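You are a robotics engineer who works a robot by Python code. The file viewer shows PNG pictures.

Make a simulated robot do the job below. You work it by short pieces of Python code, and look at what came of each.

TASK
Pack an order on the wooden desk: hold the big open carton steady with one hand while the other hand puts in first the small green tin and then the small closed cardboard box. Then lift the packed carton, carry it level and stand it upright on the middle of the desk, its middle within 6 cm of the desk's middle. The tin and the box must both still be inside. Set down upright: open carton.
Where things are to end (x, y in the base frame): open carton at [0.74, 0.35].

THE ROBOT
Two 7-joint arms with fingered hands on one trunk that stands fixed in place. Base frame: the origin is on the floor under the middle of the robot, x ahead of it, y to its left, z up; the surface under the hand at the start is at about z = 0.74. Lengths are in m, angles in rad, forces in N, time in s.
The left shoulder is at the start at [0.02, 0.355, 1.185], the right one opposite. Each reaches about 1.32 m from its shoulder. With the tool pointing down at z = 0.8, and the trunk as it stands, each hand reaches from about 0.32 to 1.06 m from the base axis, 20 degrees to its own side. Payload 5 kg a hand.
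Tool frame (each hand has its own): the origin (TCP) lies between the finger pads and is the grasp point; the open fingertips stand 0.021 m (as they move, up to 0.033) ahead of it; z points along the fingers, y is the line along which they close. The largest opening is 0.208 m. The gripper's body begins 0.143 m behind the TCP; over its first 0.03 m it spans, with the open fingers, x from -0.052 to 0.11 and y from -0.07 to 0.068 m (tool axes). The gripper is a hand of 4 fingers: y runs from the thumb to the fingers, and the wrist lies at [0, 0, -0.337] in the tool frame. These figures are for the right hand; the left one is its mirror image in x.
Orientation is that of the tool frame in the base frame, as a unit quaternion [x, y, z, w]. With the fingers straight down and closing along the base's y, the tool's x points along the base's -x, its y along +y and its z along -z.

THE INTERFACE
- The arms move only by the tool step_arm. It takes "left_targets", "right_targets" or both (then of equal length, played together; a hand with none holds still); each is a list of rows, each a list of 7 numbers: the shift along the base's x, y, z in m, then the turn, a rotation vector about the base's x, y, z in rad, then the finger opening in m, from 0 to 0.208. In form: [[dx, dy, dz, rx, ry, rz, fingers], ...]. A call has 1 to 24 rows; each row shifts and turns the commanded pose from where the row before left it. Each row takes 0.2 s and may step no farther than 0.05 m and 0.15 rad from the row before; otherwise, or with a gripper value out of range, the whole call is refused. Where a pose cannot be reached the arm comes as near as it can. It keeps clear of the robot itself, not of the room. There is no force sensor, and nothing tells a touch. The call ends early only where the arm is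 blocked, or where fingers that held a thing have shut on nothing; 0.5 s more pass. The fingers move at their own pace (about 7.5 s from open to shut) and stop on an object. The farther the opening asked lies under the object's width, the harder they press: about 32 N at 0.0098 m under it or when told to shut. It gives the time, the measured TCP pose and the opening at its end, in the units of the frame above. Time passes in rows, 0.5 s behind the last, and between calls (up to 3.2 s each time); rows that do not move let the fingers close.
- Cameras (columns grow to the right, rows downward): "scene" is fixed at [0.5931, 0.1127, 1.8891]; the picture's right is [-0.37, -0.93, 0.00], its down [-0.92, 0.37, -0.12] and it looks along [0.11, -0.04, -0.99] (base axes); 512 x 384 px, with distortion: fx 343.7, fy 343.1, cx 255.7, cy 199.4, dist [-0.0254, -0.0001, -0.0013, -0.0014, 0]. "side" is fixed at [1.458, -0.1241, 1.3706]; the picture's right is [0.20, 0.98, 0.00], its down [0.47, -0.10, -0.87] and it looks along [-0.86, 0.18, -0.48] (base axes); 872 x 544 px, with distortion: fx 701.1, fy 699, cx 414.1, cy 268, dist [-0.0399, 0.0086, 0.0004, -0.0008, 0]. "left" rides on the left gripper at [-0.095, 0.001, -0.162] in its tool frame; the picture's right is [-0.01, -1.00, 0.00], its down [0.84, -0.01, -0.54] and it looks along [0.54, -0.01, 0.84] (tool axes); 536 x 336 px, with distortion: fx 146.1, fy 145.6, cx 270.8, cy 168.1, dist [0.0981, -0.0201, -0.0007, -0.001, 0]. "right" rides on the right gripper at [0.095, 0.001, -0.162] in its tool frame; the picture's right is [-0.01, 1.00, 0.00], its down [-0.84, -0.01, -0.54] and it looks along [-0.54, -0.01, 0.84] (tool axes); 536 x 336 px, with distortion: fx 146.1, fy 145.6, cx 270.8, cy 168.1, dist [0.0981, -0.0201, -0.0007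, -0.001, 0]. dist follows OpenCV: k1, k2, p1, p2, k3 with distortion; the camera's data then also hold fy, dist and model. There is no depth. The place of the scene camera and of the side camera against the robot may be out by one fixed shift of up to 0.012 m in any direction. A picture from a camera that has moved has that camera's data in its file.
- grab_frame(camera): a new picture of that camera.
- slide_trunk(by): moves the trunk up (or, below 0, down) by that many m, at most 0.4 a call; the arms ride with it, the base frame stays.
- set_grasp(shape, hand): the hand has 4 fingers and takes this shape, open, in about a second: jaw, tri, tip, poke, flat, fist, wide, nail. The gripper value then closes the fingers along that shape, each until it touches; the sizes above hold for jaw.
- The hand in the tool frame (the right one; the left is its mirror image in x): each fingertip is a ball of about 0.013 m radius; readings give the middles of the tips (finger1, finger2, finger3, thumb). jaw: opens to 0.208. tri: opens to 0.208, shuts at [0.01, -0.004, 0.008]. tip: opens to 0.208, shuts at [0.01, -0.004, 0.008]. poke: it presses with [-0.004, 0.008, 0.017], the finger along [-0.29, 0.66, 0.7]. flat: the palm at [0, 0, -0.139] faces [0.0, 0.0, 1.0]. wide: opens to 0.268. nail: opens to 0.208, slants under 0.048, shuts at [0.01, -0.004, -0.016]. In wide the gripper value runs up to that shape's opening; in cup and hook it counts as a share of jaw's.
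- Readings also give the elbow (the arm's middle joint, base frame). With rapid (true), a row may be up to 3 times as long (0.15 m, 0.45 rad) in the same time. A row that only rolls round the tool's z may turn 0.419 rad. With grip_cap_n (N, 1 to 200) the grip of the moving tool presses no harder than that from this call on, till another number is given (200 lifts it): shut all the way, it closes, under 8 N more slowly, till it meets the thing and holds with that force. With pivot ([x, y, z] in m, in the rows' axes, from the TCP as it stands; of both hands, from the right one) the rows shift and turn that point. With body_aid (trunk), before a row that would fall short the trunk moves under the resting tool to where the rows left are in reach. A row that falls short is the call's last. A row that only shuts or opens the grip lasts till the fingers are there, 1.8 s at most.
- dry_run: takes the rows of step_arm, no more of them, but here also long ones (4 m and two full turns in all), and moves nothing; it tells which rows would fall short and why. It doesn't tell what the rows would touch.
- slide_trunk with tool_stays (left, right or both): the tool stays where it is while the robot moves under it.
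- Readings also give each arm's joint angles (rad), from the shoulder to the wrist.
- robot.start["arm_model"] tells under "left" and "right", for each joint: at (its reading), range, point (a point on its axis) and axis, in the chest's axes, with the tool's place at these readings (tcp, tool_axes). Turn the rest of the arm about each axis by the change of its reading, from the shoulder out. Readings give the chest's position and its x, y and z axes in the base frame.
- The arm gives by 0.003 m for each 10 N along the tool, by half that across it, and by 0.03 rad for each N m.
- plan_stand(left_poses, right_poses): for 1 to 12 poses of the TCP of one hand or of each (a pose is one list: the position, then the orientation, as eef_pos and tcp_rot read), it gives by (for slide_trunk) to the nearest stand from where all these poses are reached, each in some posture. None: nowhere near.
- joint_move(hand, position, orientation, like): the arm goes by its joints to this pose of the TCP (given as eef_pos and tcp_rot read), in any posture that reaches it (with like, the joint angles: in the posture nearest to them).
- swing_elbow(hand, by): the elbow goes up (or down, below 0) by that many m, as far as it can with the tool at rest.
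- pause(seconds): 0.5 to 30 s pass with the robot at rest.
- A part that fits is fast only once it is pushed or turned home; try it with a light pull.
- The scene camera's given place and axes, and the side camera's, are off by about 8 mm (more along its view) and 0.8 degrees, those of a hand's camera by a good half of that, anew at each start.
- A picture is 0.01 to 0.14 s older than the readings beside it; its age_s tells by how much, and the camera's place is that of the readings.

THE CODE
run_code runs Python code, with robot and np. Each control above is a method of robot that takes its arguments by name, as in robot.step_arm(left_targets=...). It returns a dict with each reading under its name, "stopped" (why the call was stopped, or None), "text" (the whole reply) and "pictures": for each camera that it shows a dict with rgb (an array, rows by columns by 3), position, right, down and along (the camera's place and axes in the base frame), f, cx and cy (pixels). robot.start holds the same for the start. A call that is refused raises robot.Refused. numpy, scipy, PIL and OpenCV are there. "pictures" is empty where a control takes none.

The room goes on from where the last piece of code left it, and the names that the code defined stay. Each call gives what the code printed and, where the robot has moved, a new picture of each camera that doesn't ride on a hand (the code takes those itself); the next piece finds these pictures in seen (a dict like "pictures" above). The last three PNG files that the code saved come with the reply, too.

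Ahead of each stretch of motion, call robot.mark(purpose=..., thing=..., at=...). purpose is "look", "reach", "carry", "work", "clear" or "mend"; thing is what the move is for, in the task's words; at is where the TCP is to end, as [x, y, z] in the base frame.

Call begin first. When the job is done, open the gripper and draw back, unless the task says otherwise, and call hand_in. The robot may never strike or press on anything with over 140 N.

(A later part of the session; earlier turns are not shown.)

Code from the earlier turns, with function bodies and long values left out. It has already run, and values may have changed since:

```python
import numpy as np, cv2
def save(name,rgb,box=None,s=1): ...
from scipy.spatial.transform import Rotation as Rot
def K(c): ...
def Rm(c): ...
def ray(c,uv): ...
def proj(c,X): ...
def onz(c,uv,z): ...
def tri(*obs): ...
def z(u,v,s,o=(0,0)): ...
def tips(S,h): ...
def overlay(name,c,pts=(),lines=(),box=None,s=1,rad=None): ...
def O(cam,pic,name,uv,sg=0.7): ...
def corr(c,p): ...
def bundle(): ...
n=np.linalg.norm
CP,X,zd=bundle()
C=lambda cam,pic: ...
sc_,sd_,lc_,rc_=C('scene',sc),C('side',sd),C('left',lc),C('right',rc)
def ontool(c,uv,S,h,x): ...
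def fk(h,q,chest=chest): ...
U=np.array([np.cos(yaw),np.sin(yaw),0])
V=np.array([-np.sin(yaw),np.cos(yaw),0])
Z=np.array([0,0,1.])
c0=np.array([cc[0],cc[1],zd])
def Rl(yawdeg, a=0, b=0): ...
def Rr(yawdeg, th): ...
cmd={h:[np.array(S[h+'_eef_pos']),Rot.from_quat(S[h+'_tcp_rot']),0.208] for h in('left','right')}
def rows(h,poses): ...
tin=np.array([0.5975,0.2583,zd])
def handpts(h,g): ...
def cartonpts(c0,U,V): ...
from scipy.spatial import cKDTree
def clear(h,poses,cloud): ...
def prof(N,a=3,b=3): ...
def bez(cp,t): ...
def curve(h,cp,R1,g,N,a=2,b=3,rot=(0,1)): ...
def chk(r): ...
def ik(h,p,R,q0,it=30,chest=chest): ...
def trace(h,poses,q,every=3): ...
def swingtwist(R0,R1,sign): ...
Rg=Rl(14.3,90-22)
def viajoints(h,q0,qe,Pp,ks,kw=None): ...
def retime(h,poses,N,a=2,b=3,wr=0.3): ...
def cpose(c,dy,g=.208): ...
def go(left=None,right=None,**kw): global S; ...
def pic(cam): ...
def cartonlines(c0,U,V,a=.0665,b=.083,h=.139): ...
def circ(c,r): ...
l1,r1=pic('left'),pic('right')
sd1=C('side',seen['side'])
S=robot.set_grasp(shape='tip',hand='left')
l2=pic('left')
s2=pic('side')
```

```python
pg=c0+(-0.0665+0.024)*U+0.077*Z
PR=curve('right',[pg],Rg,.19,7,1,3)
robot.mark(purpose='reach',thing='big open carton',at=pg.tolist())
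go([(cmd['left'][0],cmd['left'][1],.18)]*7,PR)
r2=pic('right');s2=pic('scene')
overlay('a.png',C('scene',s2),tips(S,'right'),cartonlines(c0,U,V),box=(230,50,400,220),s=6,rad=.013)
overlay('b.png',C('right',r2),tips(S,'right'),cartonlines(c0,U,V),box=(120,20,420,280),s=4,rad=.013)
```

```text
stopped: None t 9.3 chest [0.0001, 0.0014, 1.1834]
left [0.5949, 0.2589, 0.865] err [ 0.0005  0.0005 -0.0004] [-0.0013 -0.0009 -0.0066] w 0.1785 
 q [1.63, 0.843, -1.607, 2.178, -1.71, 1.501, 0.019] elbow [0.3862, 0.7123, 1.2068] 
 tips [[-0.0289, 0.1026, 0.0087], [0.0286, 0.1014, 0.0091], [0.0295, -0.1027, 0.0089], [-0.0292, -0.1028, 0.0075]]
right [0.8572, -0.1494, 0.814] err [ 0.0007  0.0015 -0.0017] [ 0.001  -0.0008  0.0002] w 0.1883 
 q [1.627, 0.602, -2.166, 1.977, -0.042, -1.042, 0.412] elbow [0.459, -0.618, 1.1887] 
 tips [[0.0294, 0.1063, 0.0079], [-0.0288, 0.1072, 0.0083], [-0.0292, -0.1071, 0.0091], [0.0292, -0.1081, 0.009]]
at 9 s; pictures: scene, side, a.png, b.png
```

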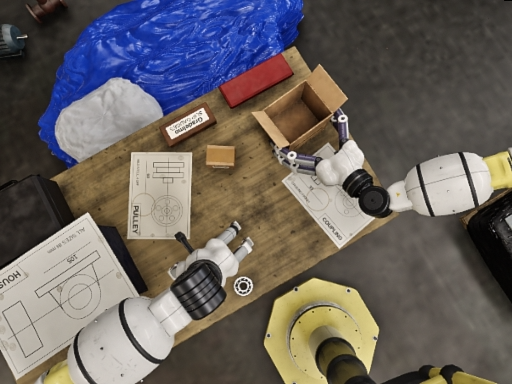

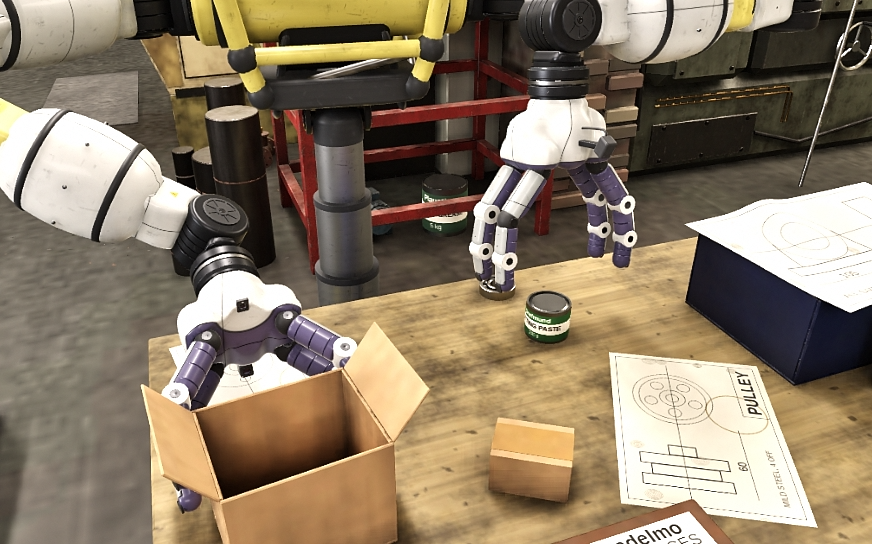

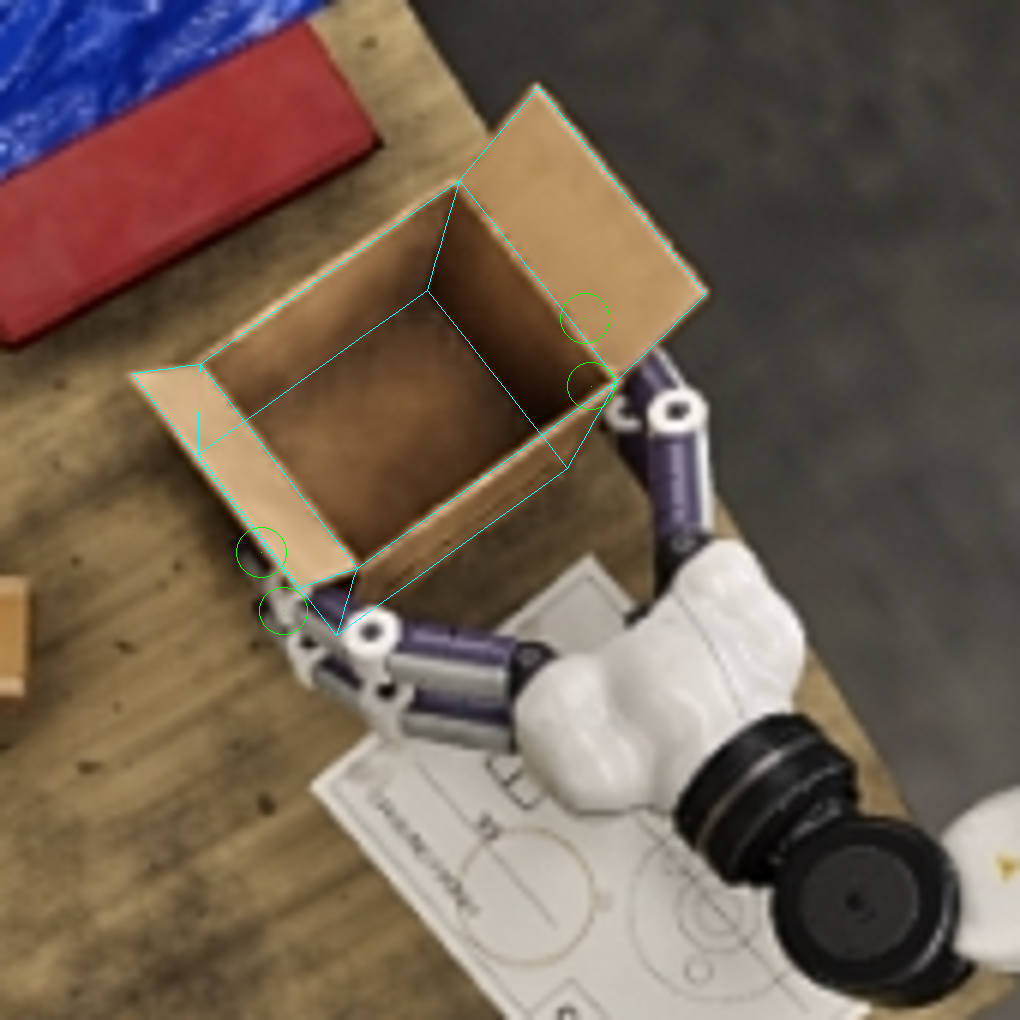

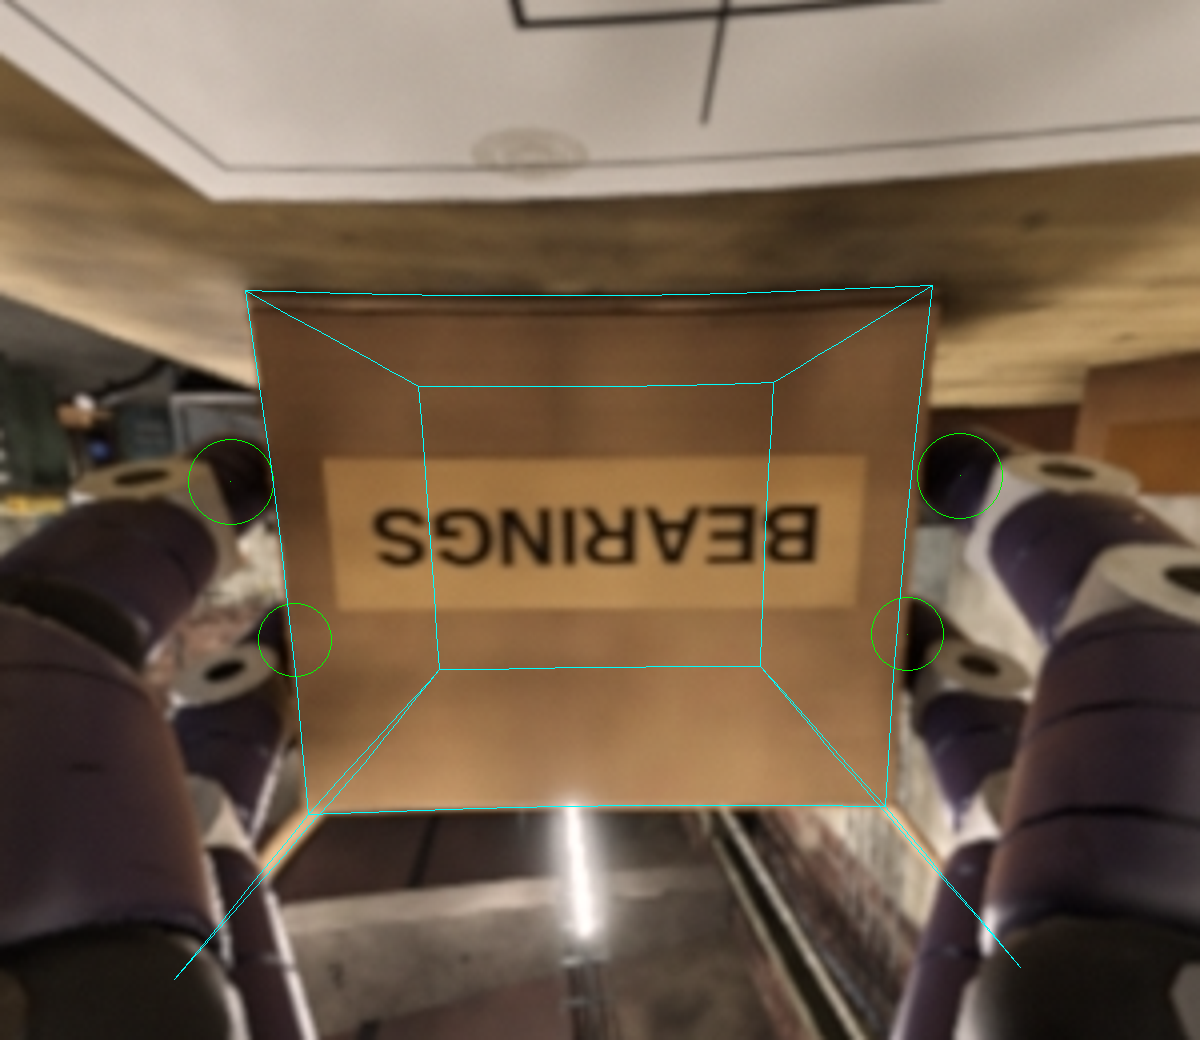

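```python
overlay('a.png',sd_,[],[circ(tin,.0345),circ(tin+.052*Z,.0345)],box=(510,275,590,355),s=12)
```

```text
at 9 s; pictures: a.png
```

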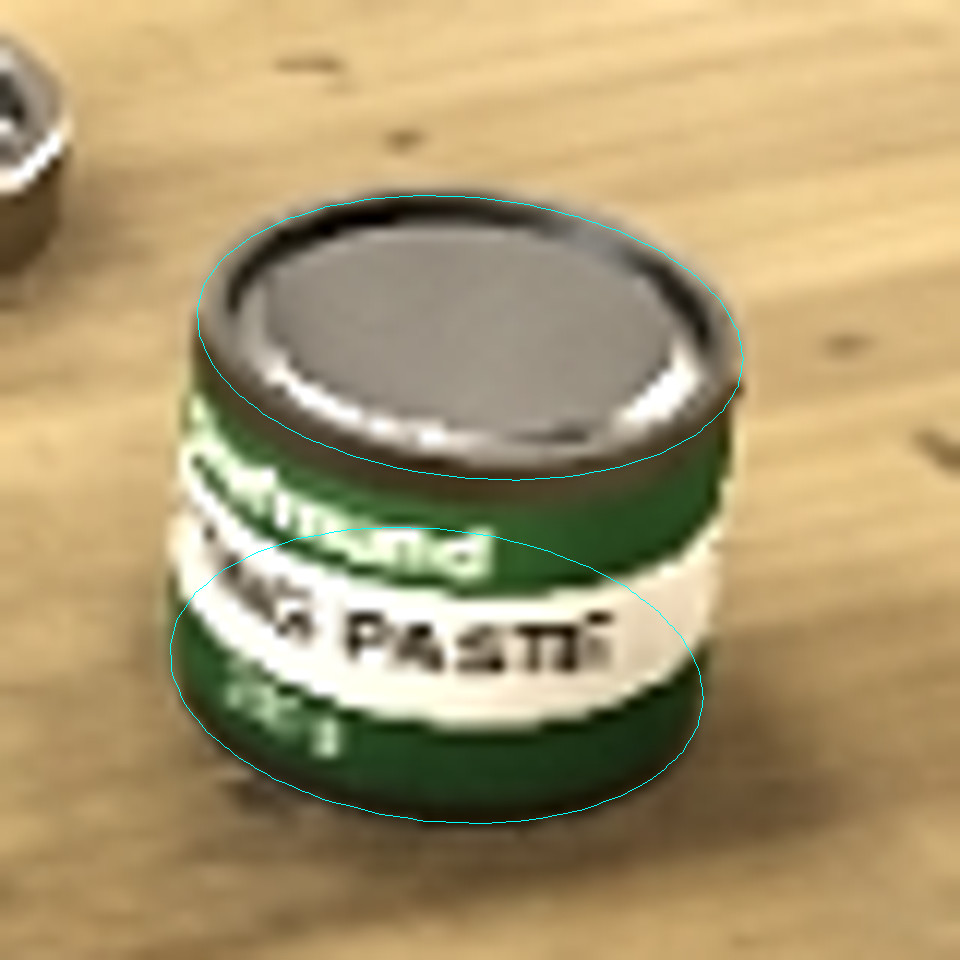

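```python
RT=Rl(14.3,2,2);ztl=RT.apply([0,0,1])
gt=tin+0.0445*Z-0.008*ztl
PL=curve('left',[gt],RT,.07,14,2,4)
robot.mark(purpose='reach',thing='small green tin',at=gt.tolist())
go(PL,[(pg,Rg,.14)]*14,grip_cap_n=20)
l2=pic('left');s2=pic('side')
overlay('a.png',C('side',s2),tips(S,'left'),[circ(tin,.035),circ(tin+.053*Z,.035)],box=(470,220,630,360),s=7,rad=.013)
overlay('b.png',C('left',l2),tips(S,'left'),[circ(tin,.035),circ(tin+.053*Z,.035)],box=(170,70,370,250),s=5,rad=.013)
```

```text
stopped: None t 12.4 chest [0.0005, -0.0011, 1.1895]
left [0.5962, 0.2583, 0.7914] err [-0.001  -0.0002  0.0002] [ 0.0025 -0.0008 -0.0034] w 0.0701 
 q [1.529, 0.812, -1.646, 2.056, -1.681, 1.456, -0.072] elbow [0.3993, 0.697, 1.1674] 
 tips [[-0.0295, 0.0475, 0.0081], [0.0278, 0.048, 0.0084], [0.0299, -0.0466, 0.0091], [-0.0287, -0.048, 0.0078]]
right [0.8569, -0.1496, 0.8145] err [ 0.0004  0.0013 -0.0012] [0.0023 0.0022 0.0013] w 0.1649 
 q [1.62, 0.6, -2.166, 1.974, -0.045, -1.042, 0.415] elbow [0.4587, -0.6195, 1.1907] 
 tips [[0.0297, 0.0912, 0.0103], [-0.0287, 0.0909, 0.0102], [-0.0292, -0.0955, 0.009], [0.0291, -0.0958, 0.0109]]
at 12 s; pictures: scene, side, a.png, b.png
```

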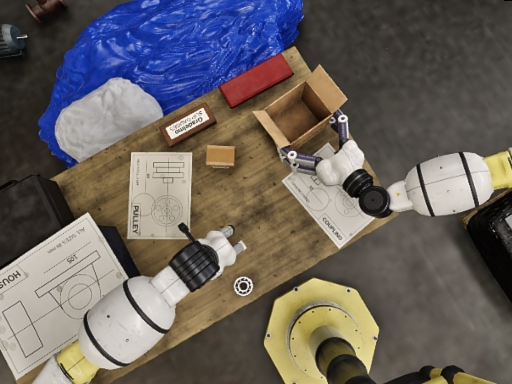

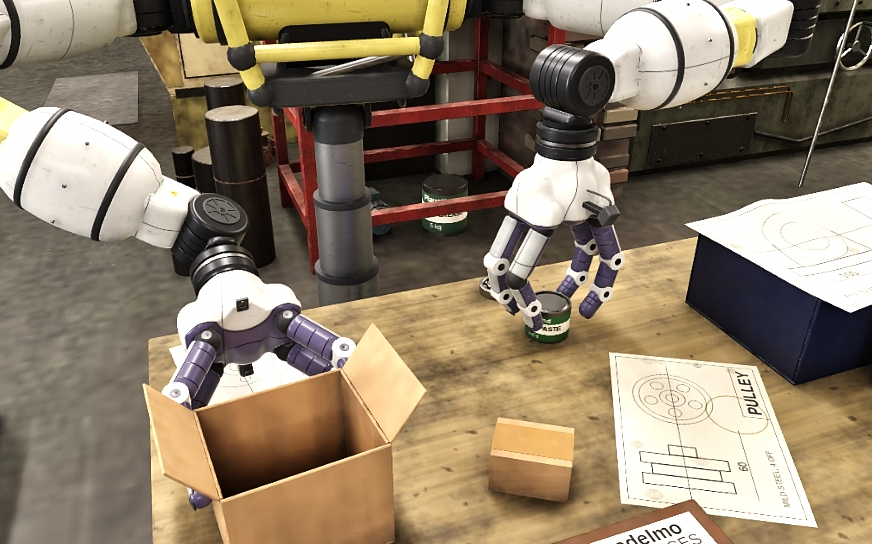

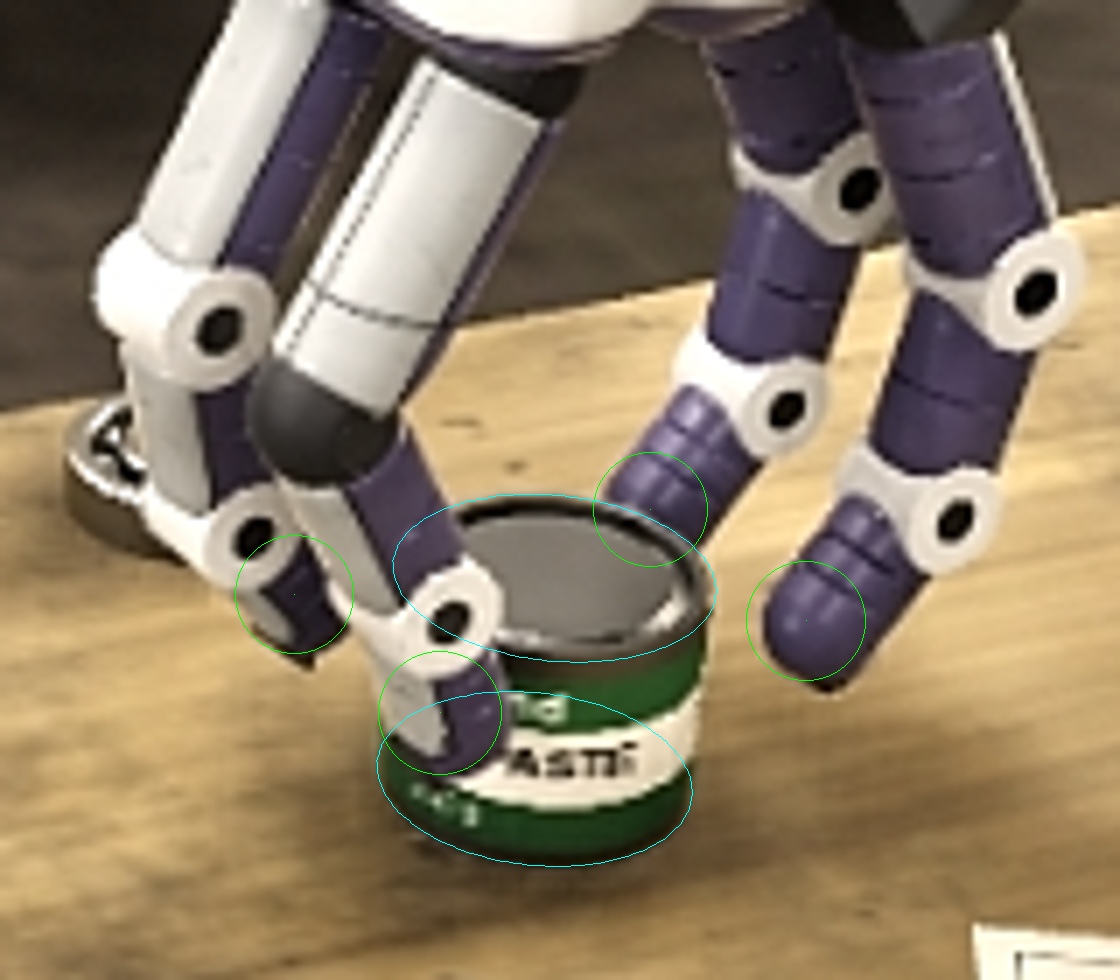

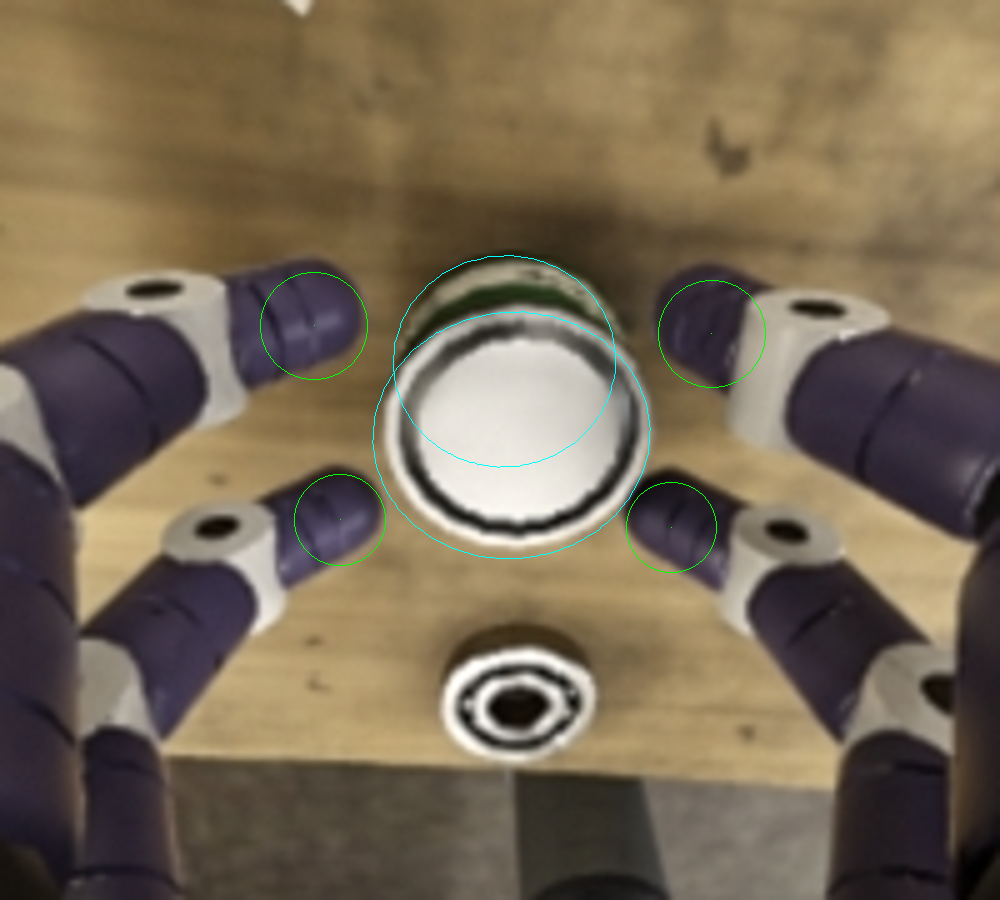

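```python
go([(gt,RT,.02)],grip_cap_n=14)
l2=pic('left');s2=pic('side');s3=pic('scene')
overlay('a.png',C('side',s2),tips(S,'left'),[circ(tin,.035),circ(tin+.053*Z,.035)],box=(470,220,630,360),s=7,rad=.013)
overlay('b.png',C('left',l2),tips(S,'left'),[circ(tin,.035),circ(tin+.053*Z,.035)],box=(120,70,420,270),s=5,rad=.013)
overlay('c.png',C('side',s2),[],cartonlines(c0,U,V),box=(130,310,440,544),s=5)
```

```text
stopped: None t 14.4 chest [0.0006, -0.0011, 1.1895]
left [0.5968, 0.2599, 0.7918] err [-0.0004  0.0014  0.0006] [ 0.0047 -0.0025 -0.0014] w 0.0407 
 q [1.529, 0.813, -1.644, 2.058, -1.682, 1.456, -0.072] elbow [0.3974, 0.7011, 1.1722] 
 tips [[-0.0294, 0.0319, 0.0083], [0.0293, 0.031, 0.0082], [0.0287, -0.0302, 0.0075], [-0.0301, -0.0316, 0.0079]]
right [0.8569, -0.1496, 0.8145] err [ 0.0004  0.0013 -0.0012] [0.0023 0.0022 0.0013] w 0.1649 
 q [1.62, 0.6, -2.166, 1.974, -0.045, -1.04, 0.415] elbow [0.4587, -0.6195, 1.1907] 
 tips [[0.0297, 0.0912, 0.0103], [-0.0287, 0.0909, 0.0102], [-0.0292, -0.0955, 0.009], [0.0291, -0.0958, 0.0109]]
at 14 s; pictures: scene, side, a.png, b.png, c.png
```

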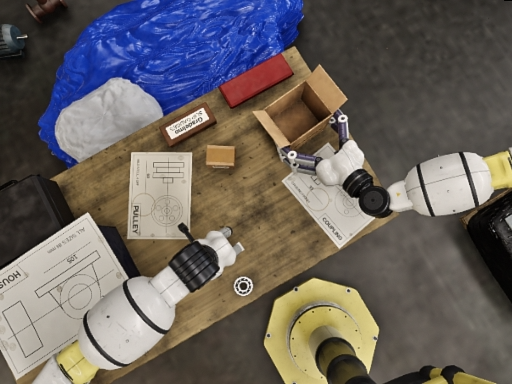

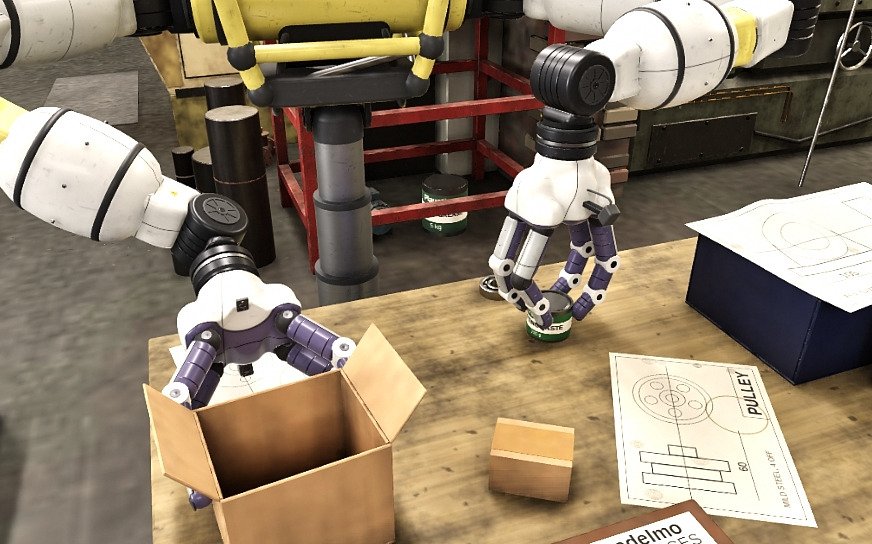

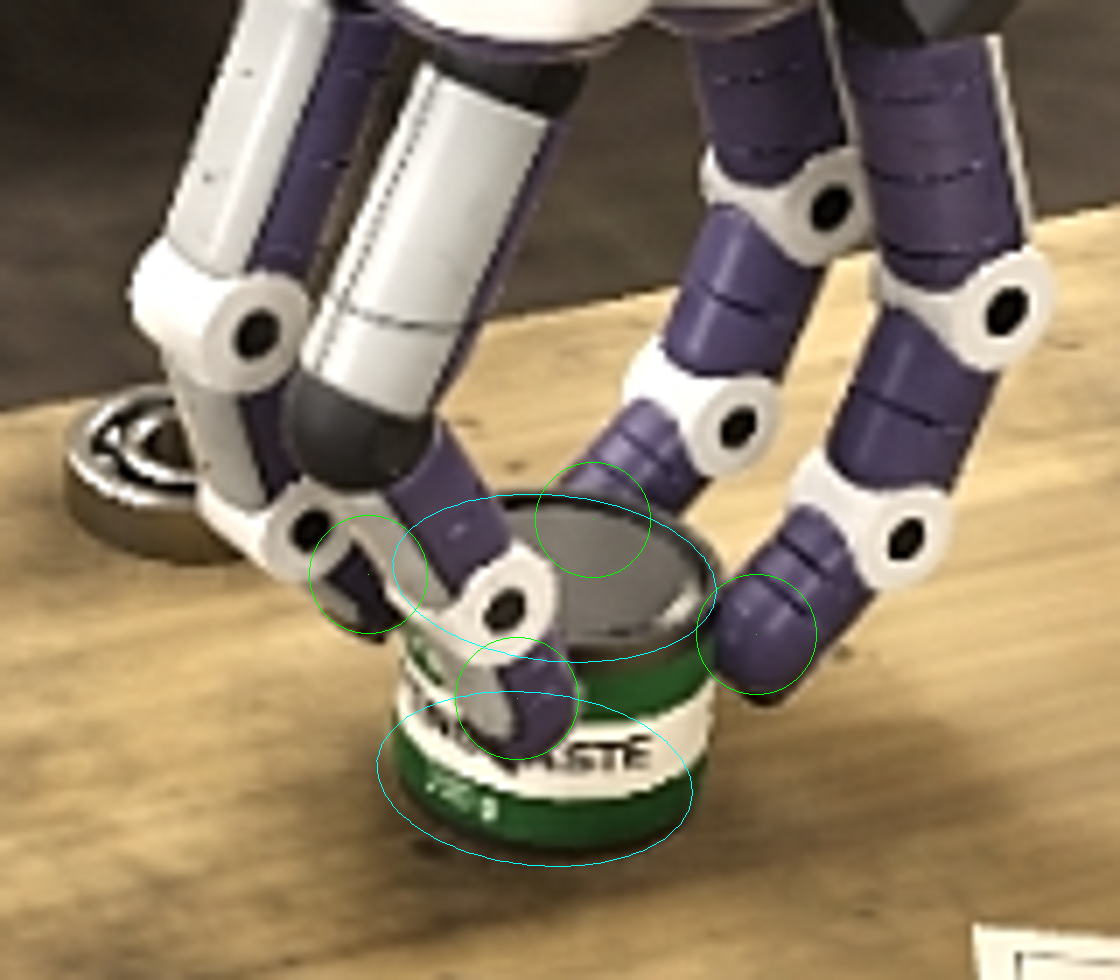

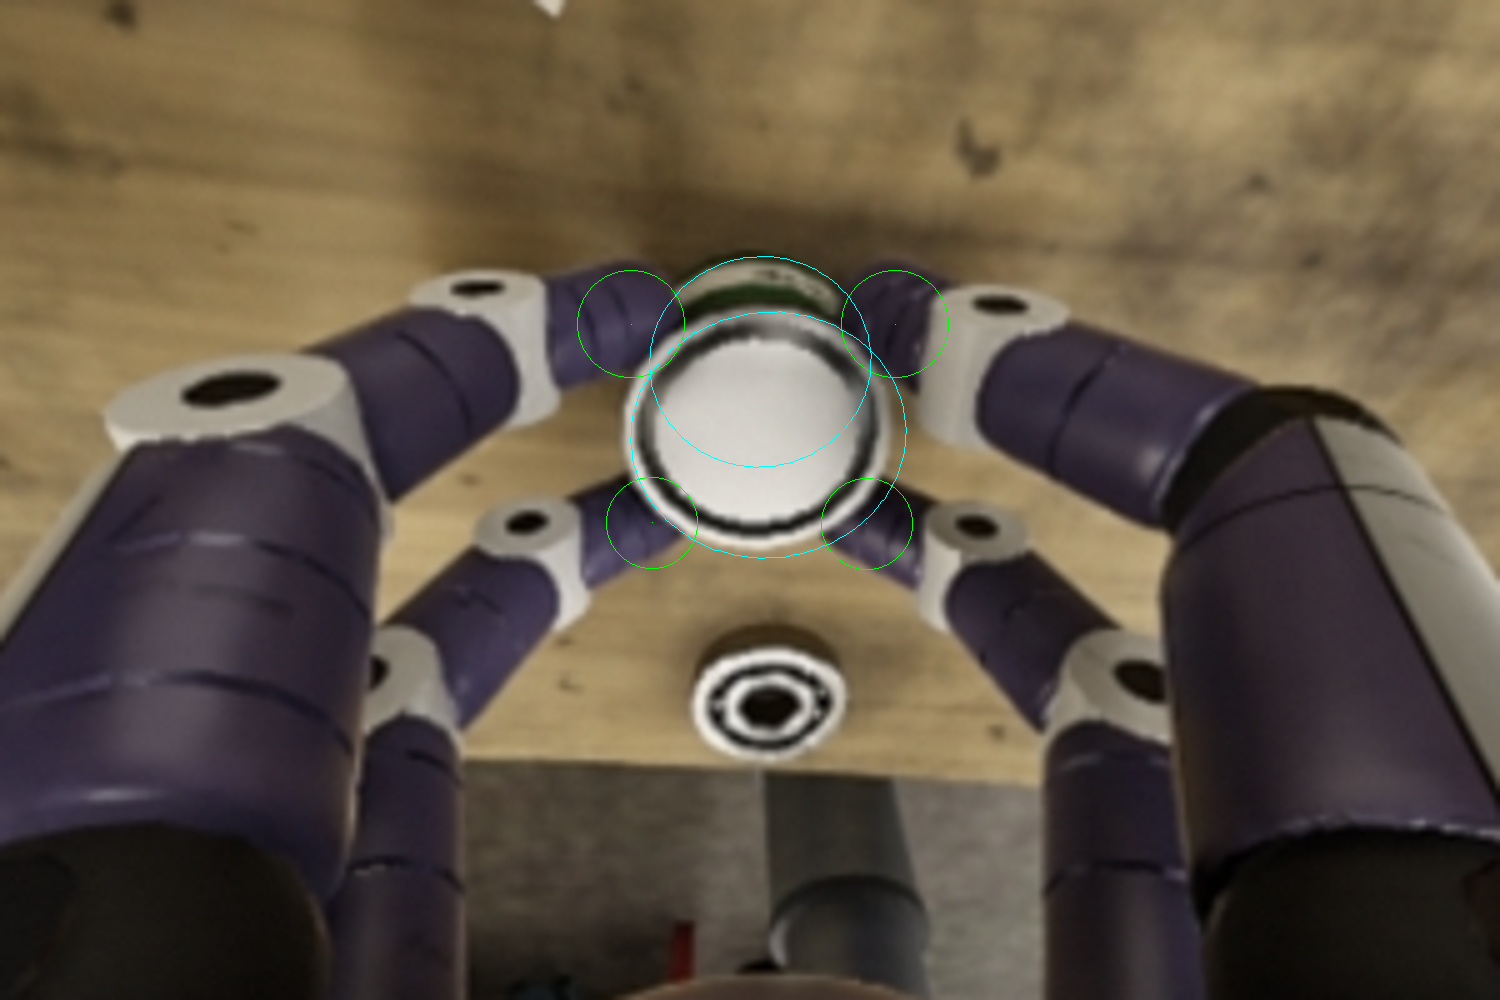

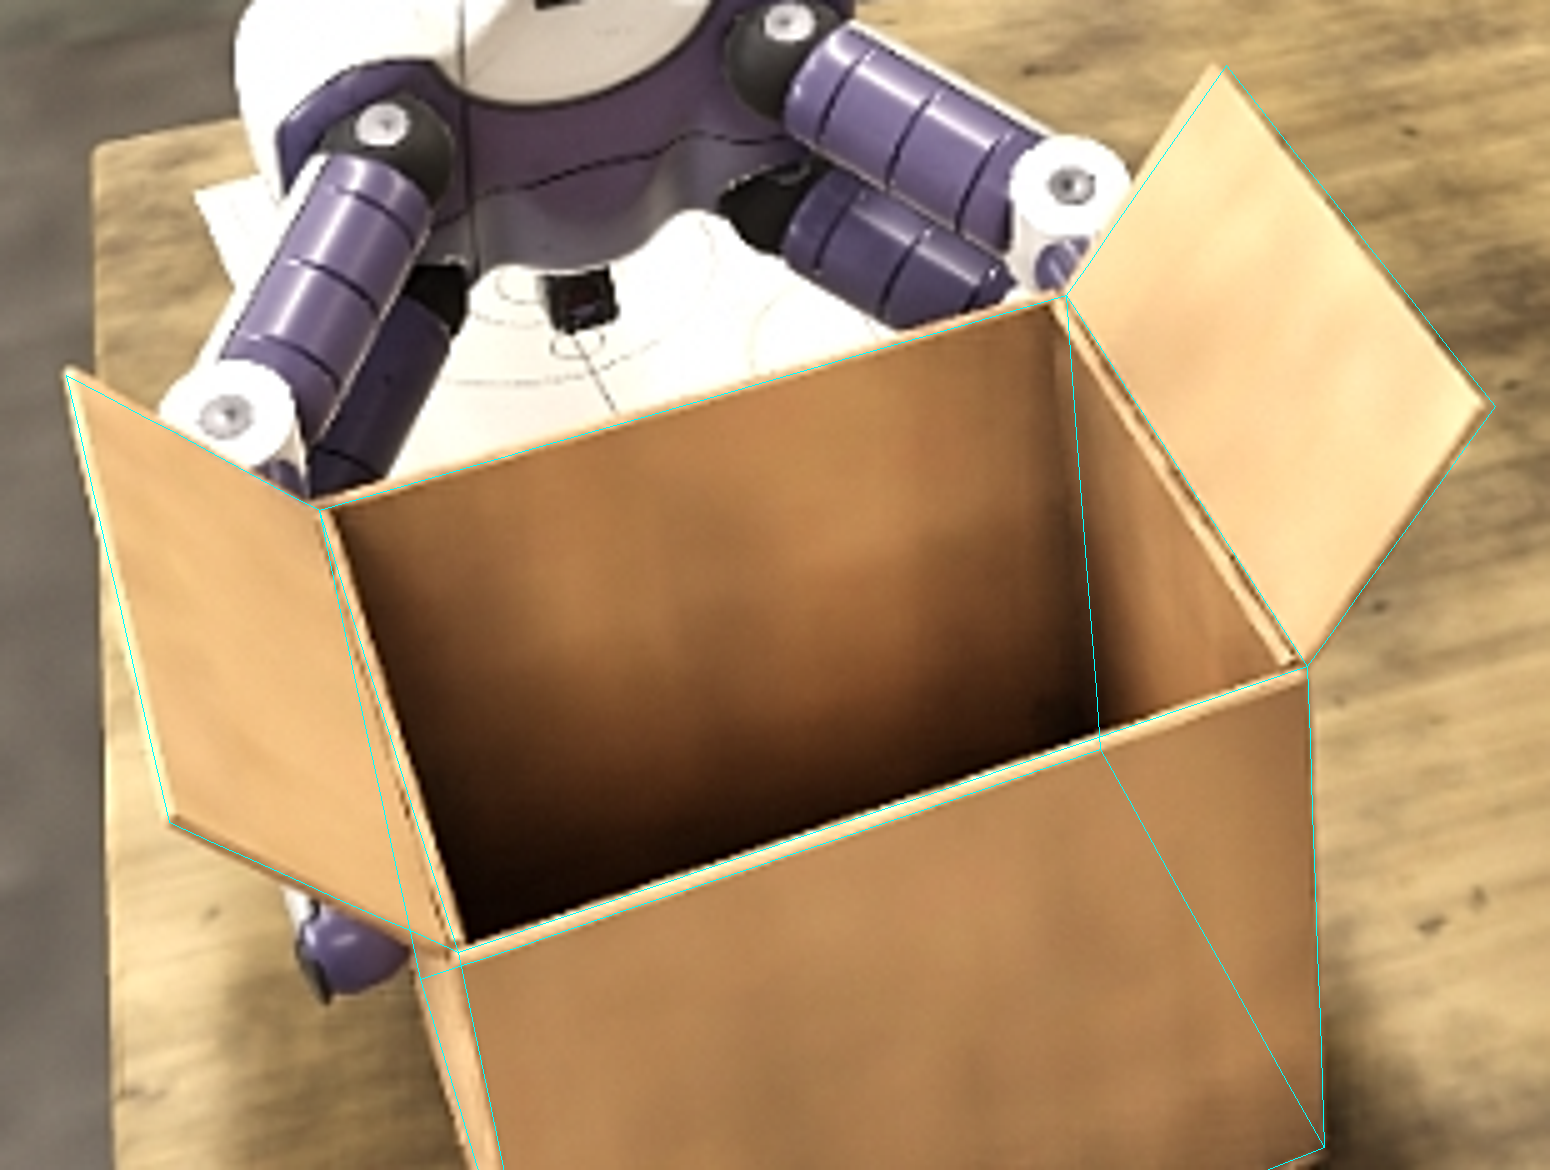

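```python
s2c=C('side',s2)
J=[ontool(s2c,z(*uv,7,(470,220)),S,'left',x) for uv,x in [((1006,310),-.046),((905,538),-.044),((830,207),.012),((737,427),.014),((257,333),.012),((312,528),.014),((362,425),-.029),((504,609),-.044)]]
print(np.array(J))
print('radii',ontool(s2c,z(1053,300,7,(470,220)),S,'left',-.046)-J[0],ontool(s2c,z(951,530,7,(470,220)),S,'left',-.044)-J[1])
for k,uv in dict(NR=(333,512),FR=(466,942),NL=(1052,304),FL=(1285,665)).items():
    p=onz(s2c,z(*uv,5,(130,310)),zd+.1395)-c0;print(k,p@U,p@V)
```

```text
[[-0.046   0.0746 -0.0688]
 [-0.044   0.057  -0.017 ]
 [ 0.012   0.0738 -0.0689]
 [ 0.014   0.0565 -0.017 ]
 [ 0.012  -0.0754 -0.0694]
 [ 0.014  -0.0565 -0.0177]
 [-0.029  -0.0762 -0.067 ]
 [-0.044  -0.0479 -0.025 ]]
radii [0.     0.0128 0.0003] [0.     0.0127 0.001 ]
NR -0.06410339720184416 -0.08049518267700227
FR 0.06515017083690422 -0.08122130564465847
NL -0.06445409798363765 0.0787717645616844
FL 0.0647219392411668 0.07895484259478591
at 14 s; pictures: none, as the robot has not moved
```

```python
c1=c0-0.001*V
YT=[.031,.058,.1165]
def chain(yt,thumb):
    I=lambda a:np.interp(yt,YT,a)
    d=[I([.048,.068,.112]),I([-.025,-.0255,-.026])] if thumb else [I([.0567,.079,.1115]),I([-.0172,-.0202,-.026])]
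    m=[I([.076,.0895,.0945]),I([-.067,-.0736,-.077])] if thumb else [I([.0747,.0878,.094]),I([-.069,-.074,-.077])]
    return np.array([[yt,.008,.0125],[*d,.0128],[*m,.0142],[.047,-.142,.018]])
def handpts(h,g):
    out=[];s=1 if h=='right' else -1
    for sx in(1,-1):
        for sy in(1,-1):
            ch=chain(g/2+.013,sx==s and sy==-1)
            for i in range(3):
                for t in np.linspace(0,1,14):
                    y,z_,r=ch[i]*(1-t)+ch[i+1]*t;out.append([sx*.029,sy*y,z_,r])
    out+=[[sx*.02,sy*.035,-.175,.037] for sx in(1,-1) for sy in(1,-1)]+[[0,0,-.23,.06],[0,0,-.28,.05],[0,0,-.337,.065],[s*.103,0,-.172,.017]]
    return np.array(out)
def cartonin(c0):
    o=[]
    for t in np.linspace(-1,1,65):
        for h in np.linspace(0,.1395,57):
            o+=[c0+s*.064*U+t*.08*V+h*Z for s in(1,-1)]+[c0+t*.064*U+s*.08*V+h*Z for s in(1,-1)]
        for k in np.linspace(0,1,25): o+=[c0+t*.0665*U+s*(.082+.041*k)*V+(.14+.05*k)*Z for s in(1,-1)]
    return np.array(o)
cloud=cartonin(c1);tree=cKDTree(cloud)
def clr(p,R,H): return (tree.query(p+R.apply(H[:,:3]))[0]-H[:,3]).min()
def deepest(R,g,du,m=0.0005):
    H=handpts('left',g);best=None
    for dv in np.arange(-.014,.0101,.001):
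        lo,hi=.07,.2
        for _ in range(9):
            h=(lo+hi)/2
            if clr(c1+du*U+dv*V+h*Z,R,H)>m:hi=h
            else:lo=h
        if best is None or hi<best[0]:best=(hi,dv)
    return best
for yw,a,b,du in[(0,5,5,-.01),(0,3,6,-.012),(0,7,2,-.008),(0,6,3,-.01),(0,4,4,-.013),(0,1,8,-.012),(5,4,5,-.008),(-5,4,5,-.008)]:
    R=Rl(14.3+yw,a,b);h,dv=deepest(R,.044,du);p=c1+du*U+dv*V+h*Z;zt=R.apply([0,0,1])
    ps=[(gt+.2*Z,R,.02),(p+.17*Z+.08*V-.03*U,R,.02),(p-.1*zt,R,.02),(p-.05*zt,R,.02),(p,R,.02)]
    print(yw,a,b,du,round(h,4),round(dv,3),round(n(p-.337*zt-[.0206,.355,1.185]),4),robot.dry_run(left_targets=rows('left',ps))['text'].split('\n')[0][:110])
```

```text
0 5 5 -0.01 0.1091 -0.005 0.9629 every row is in reach
0 3 6 -0.012 0.1086 -0.006 0.9665 every row is in reach
0 7 2 -0.008 0.1091 -0.002 0.9663 left hand would fall short: row 5 (row 5: the arm would meet the robot's body; short by 0.006 m and 0.0 rad; n
0 6 3 -0.01 0.1086 -0.003 0.9656 every row is in reach
0 4 4 -0.013 0.1081 -0.004 0.9683 every row is in reach
0 1 8 -0.012 0.1088 -0.008 0.9684 every row is in reach
5 4 5 -0.008 0.1132 -0.004 0.9675 every row is in reach
-5 4 5 -0.008 0.1076 -0.008 0.9711 left hand would fall short: row 5 (row 5: the arm would meet the robot's body; short by 0.004 m and 0.0 rad; n
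at 14 s; pictures: scene, side
```

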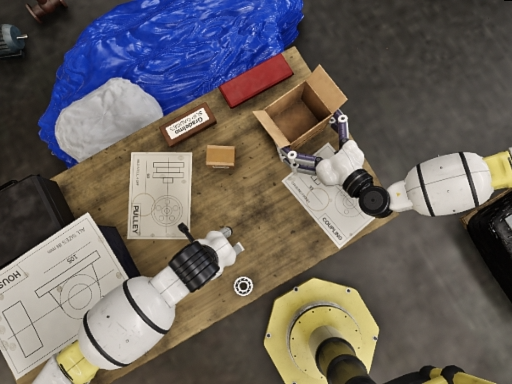

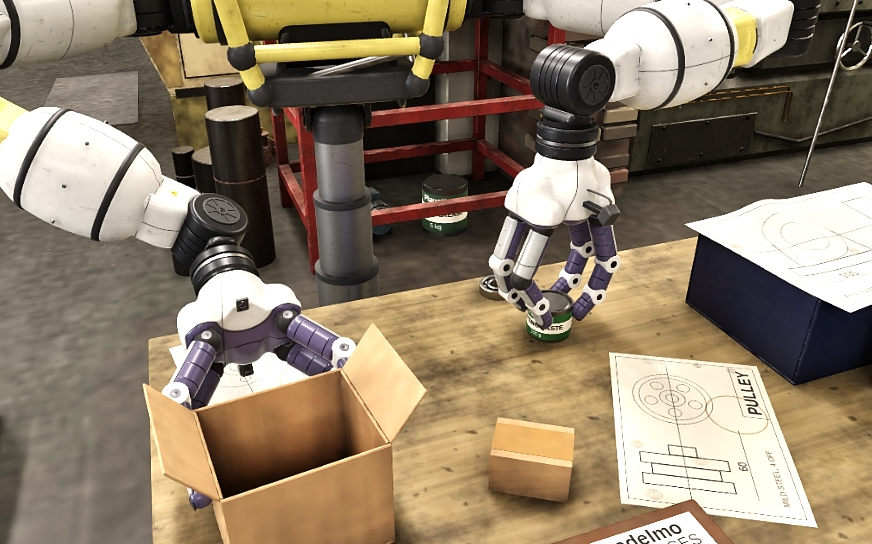

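```python
RI=Rl(14.3,5,5);zi=RI.apply([0,0,1]);pin=c1-.010*U-.005*V+.108*Z
hov=pin-.085*zi
PL=curve('left',[gt+.22*Z,gt+.30*Z+[.05,-.06,0],hov+.13*Z+[-.02,.015,0],hov],RI,.02,24,3,4)
Ht=np.vstack([handpts('left',.036),[[.033*np.cos(t),.033*np.sin(t),.051,.003] for t in np.linspace(0,6.28,24)]])
cl=np.array([clr(p,R,Ht) for p,R,g in PL]);print(chk(rows('left',PL)),cl)
d=robot.dry_run(left_targets=rows('left',PL))['text'];print(d)
if d.startswith('every') and cl.min()>.015:
    robot.mark(purpose='carry',thing='small green tin',at=pin.tolist())
    go(PL)
    l2=pic('left');s2=pic('side')
    overlay('a.png',C('side',s2),tips(S,'left'),cartonlines(c1,U,V,.064,.08),box=(130,200,440,544),s=3.5,rad=.013)
    overlay('b.png',C('left',l2),tips(S,'left'),cartonlines(c1,U,V,.064,.08),box=(120,50,420,270),s=5,rad=.013)
```

```text
(np.float64(0.033712593771274925), np.float64(0.003611893617119398)) [0.2751 0.2719 0.268  0.264  0.2604 0.2559 0.2492 0.2395 0.2243 0.1987 0.1698 0.1408 0.1125 0.0861 0.0644 0.0529 0.0448 0.0296 0.0329 0.0427 0.0331 0.0206
 0.0152 0.0152]
every row is in reach
left fingertips at the last pose, as now bent (base frame): [[0.9, -0.106, 0.923], [0.845, -0.122, 0.918], [0.86, -0.18, 0.924], [0.917, -0.168, 0.929]]
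stopped: stopped in row 7 (left hand): the held thing left the tool; the commanded pose is now the measured one t 16.1 chest [0.0012, -0.0008, 1.184]
left [0.6131, 0.236, 0.942] err [-0.2674  0.3794  0.0109] [ 0.0259  0.0489 -0.0048] w 0.0238 
 q [1.71, 0.764, -1.541, 2.005, -1.47, 1.588, -0.077] elbow [0.4107, 0.6806, 1.2383] 
 tips [[-0.0294, 0.0216, 0.0068], [0.0284, 0.0214, 0.0072], [0.0289, -0.0204, 0.0068], [-0.0295, -0.0228, 0.0067]]
right [0.8571, -0.1494, 0.8145] err [ 0.0006  0.0015 -0.0012] [0.0019 0.0049 0.0012] w 0.1649 
 q [1.628, 0.602, -2.168, 1.979, -0.038, -1.04, 0.412] elbow [0.4578, -0.6171, 1.1856] 
 tips [[0.0297, 0.0912, 0.0103], [-0.0287, 0.0909, 0.0102], [-0.0292, -0.0955, 0.009], [0.0291, -0.0958, 0.0109]]
at 16 s; pictures: scene, side, a.png, b.png
```

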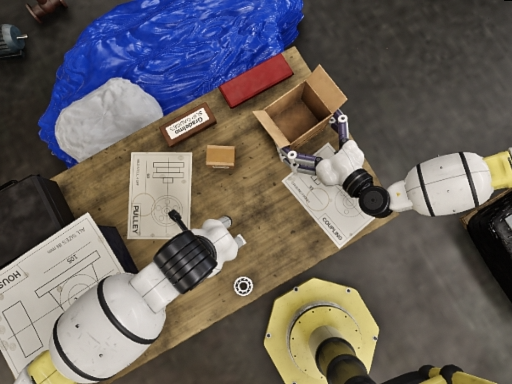

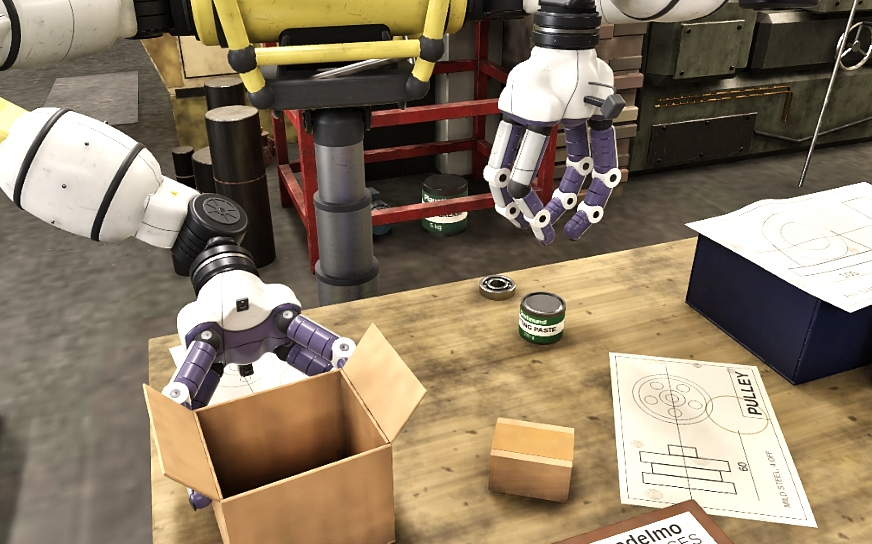

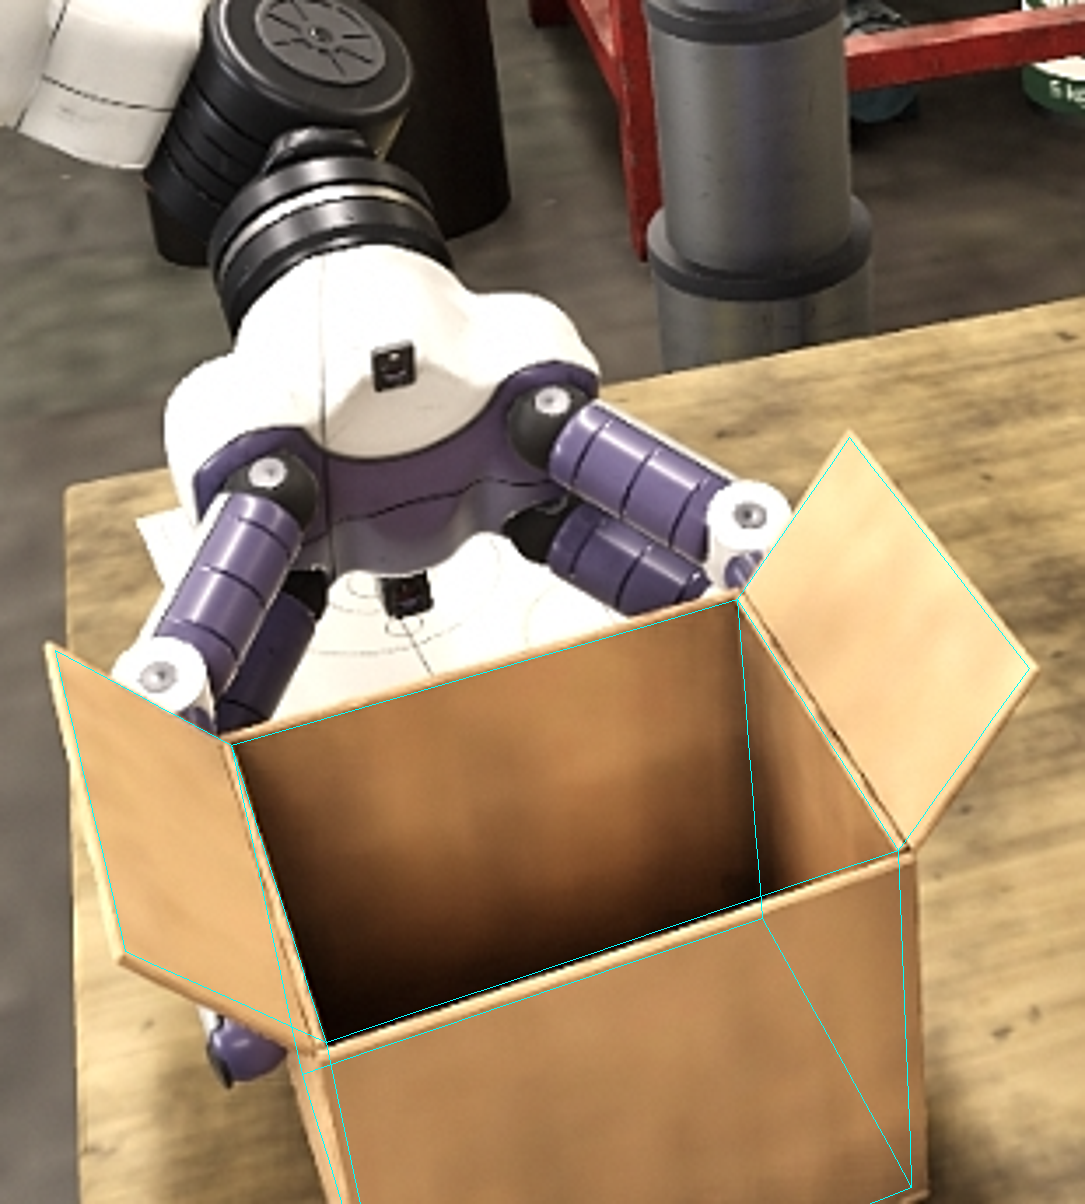

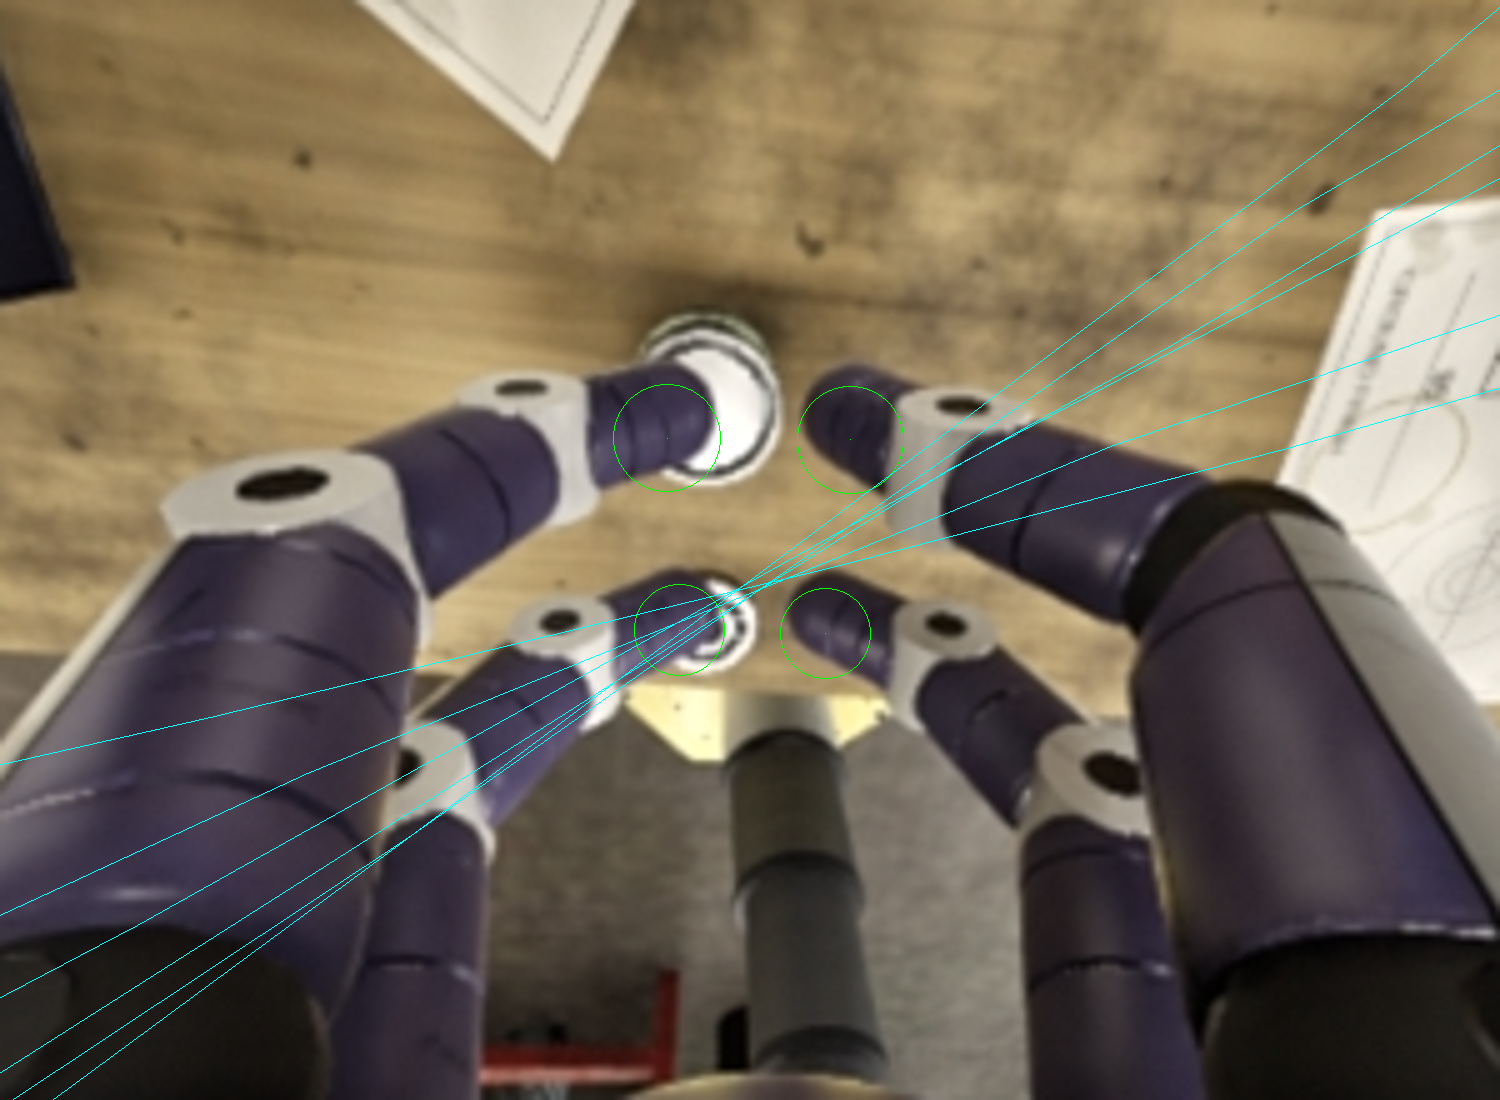

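```python
cmd['left']=[np.array(S['left_eef_pos']),Rot.from_quat(S['left_tcp_rot']),.02]
s2c=C('side',s2);l2c=C('left',l2)
print(onz(l2c,z(711,410,5,(120,50)),zd+.053),onz(s2c,(542,302.5),zd+.053))
tin2=onz(l2c,z(711,410,5,(120,50)),zd+.053);tin2[2]=zd
overlay('a.png',s2c,[],[circ(tin2,.034),circ(tin2+.053*Z,.034)],box=(505,275,585,355),s=12)
overlay('b.png',l2c,[],[circ(tin2,.034),circ(tin2+.053*Z,.034)],box=(230,100,300,160),s=12)
```

```text
[0.6046 0.2458 0.7917] [0.5973 0.2476 0.7917]
at 16 s; pictures: a.png, b.png
```

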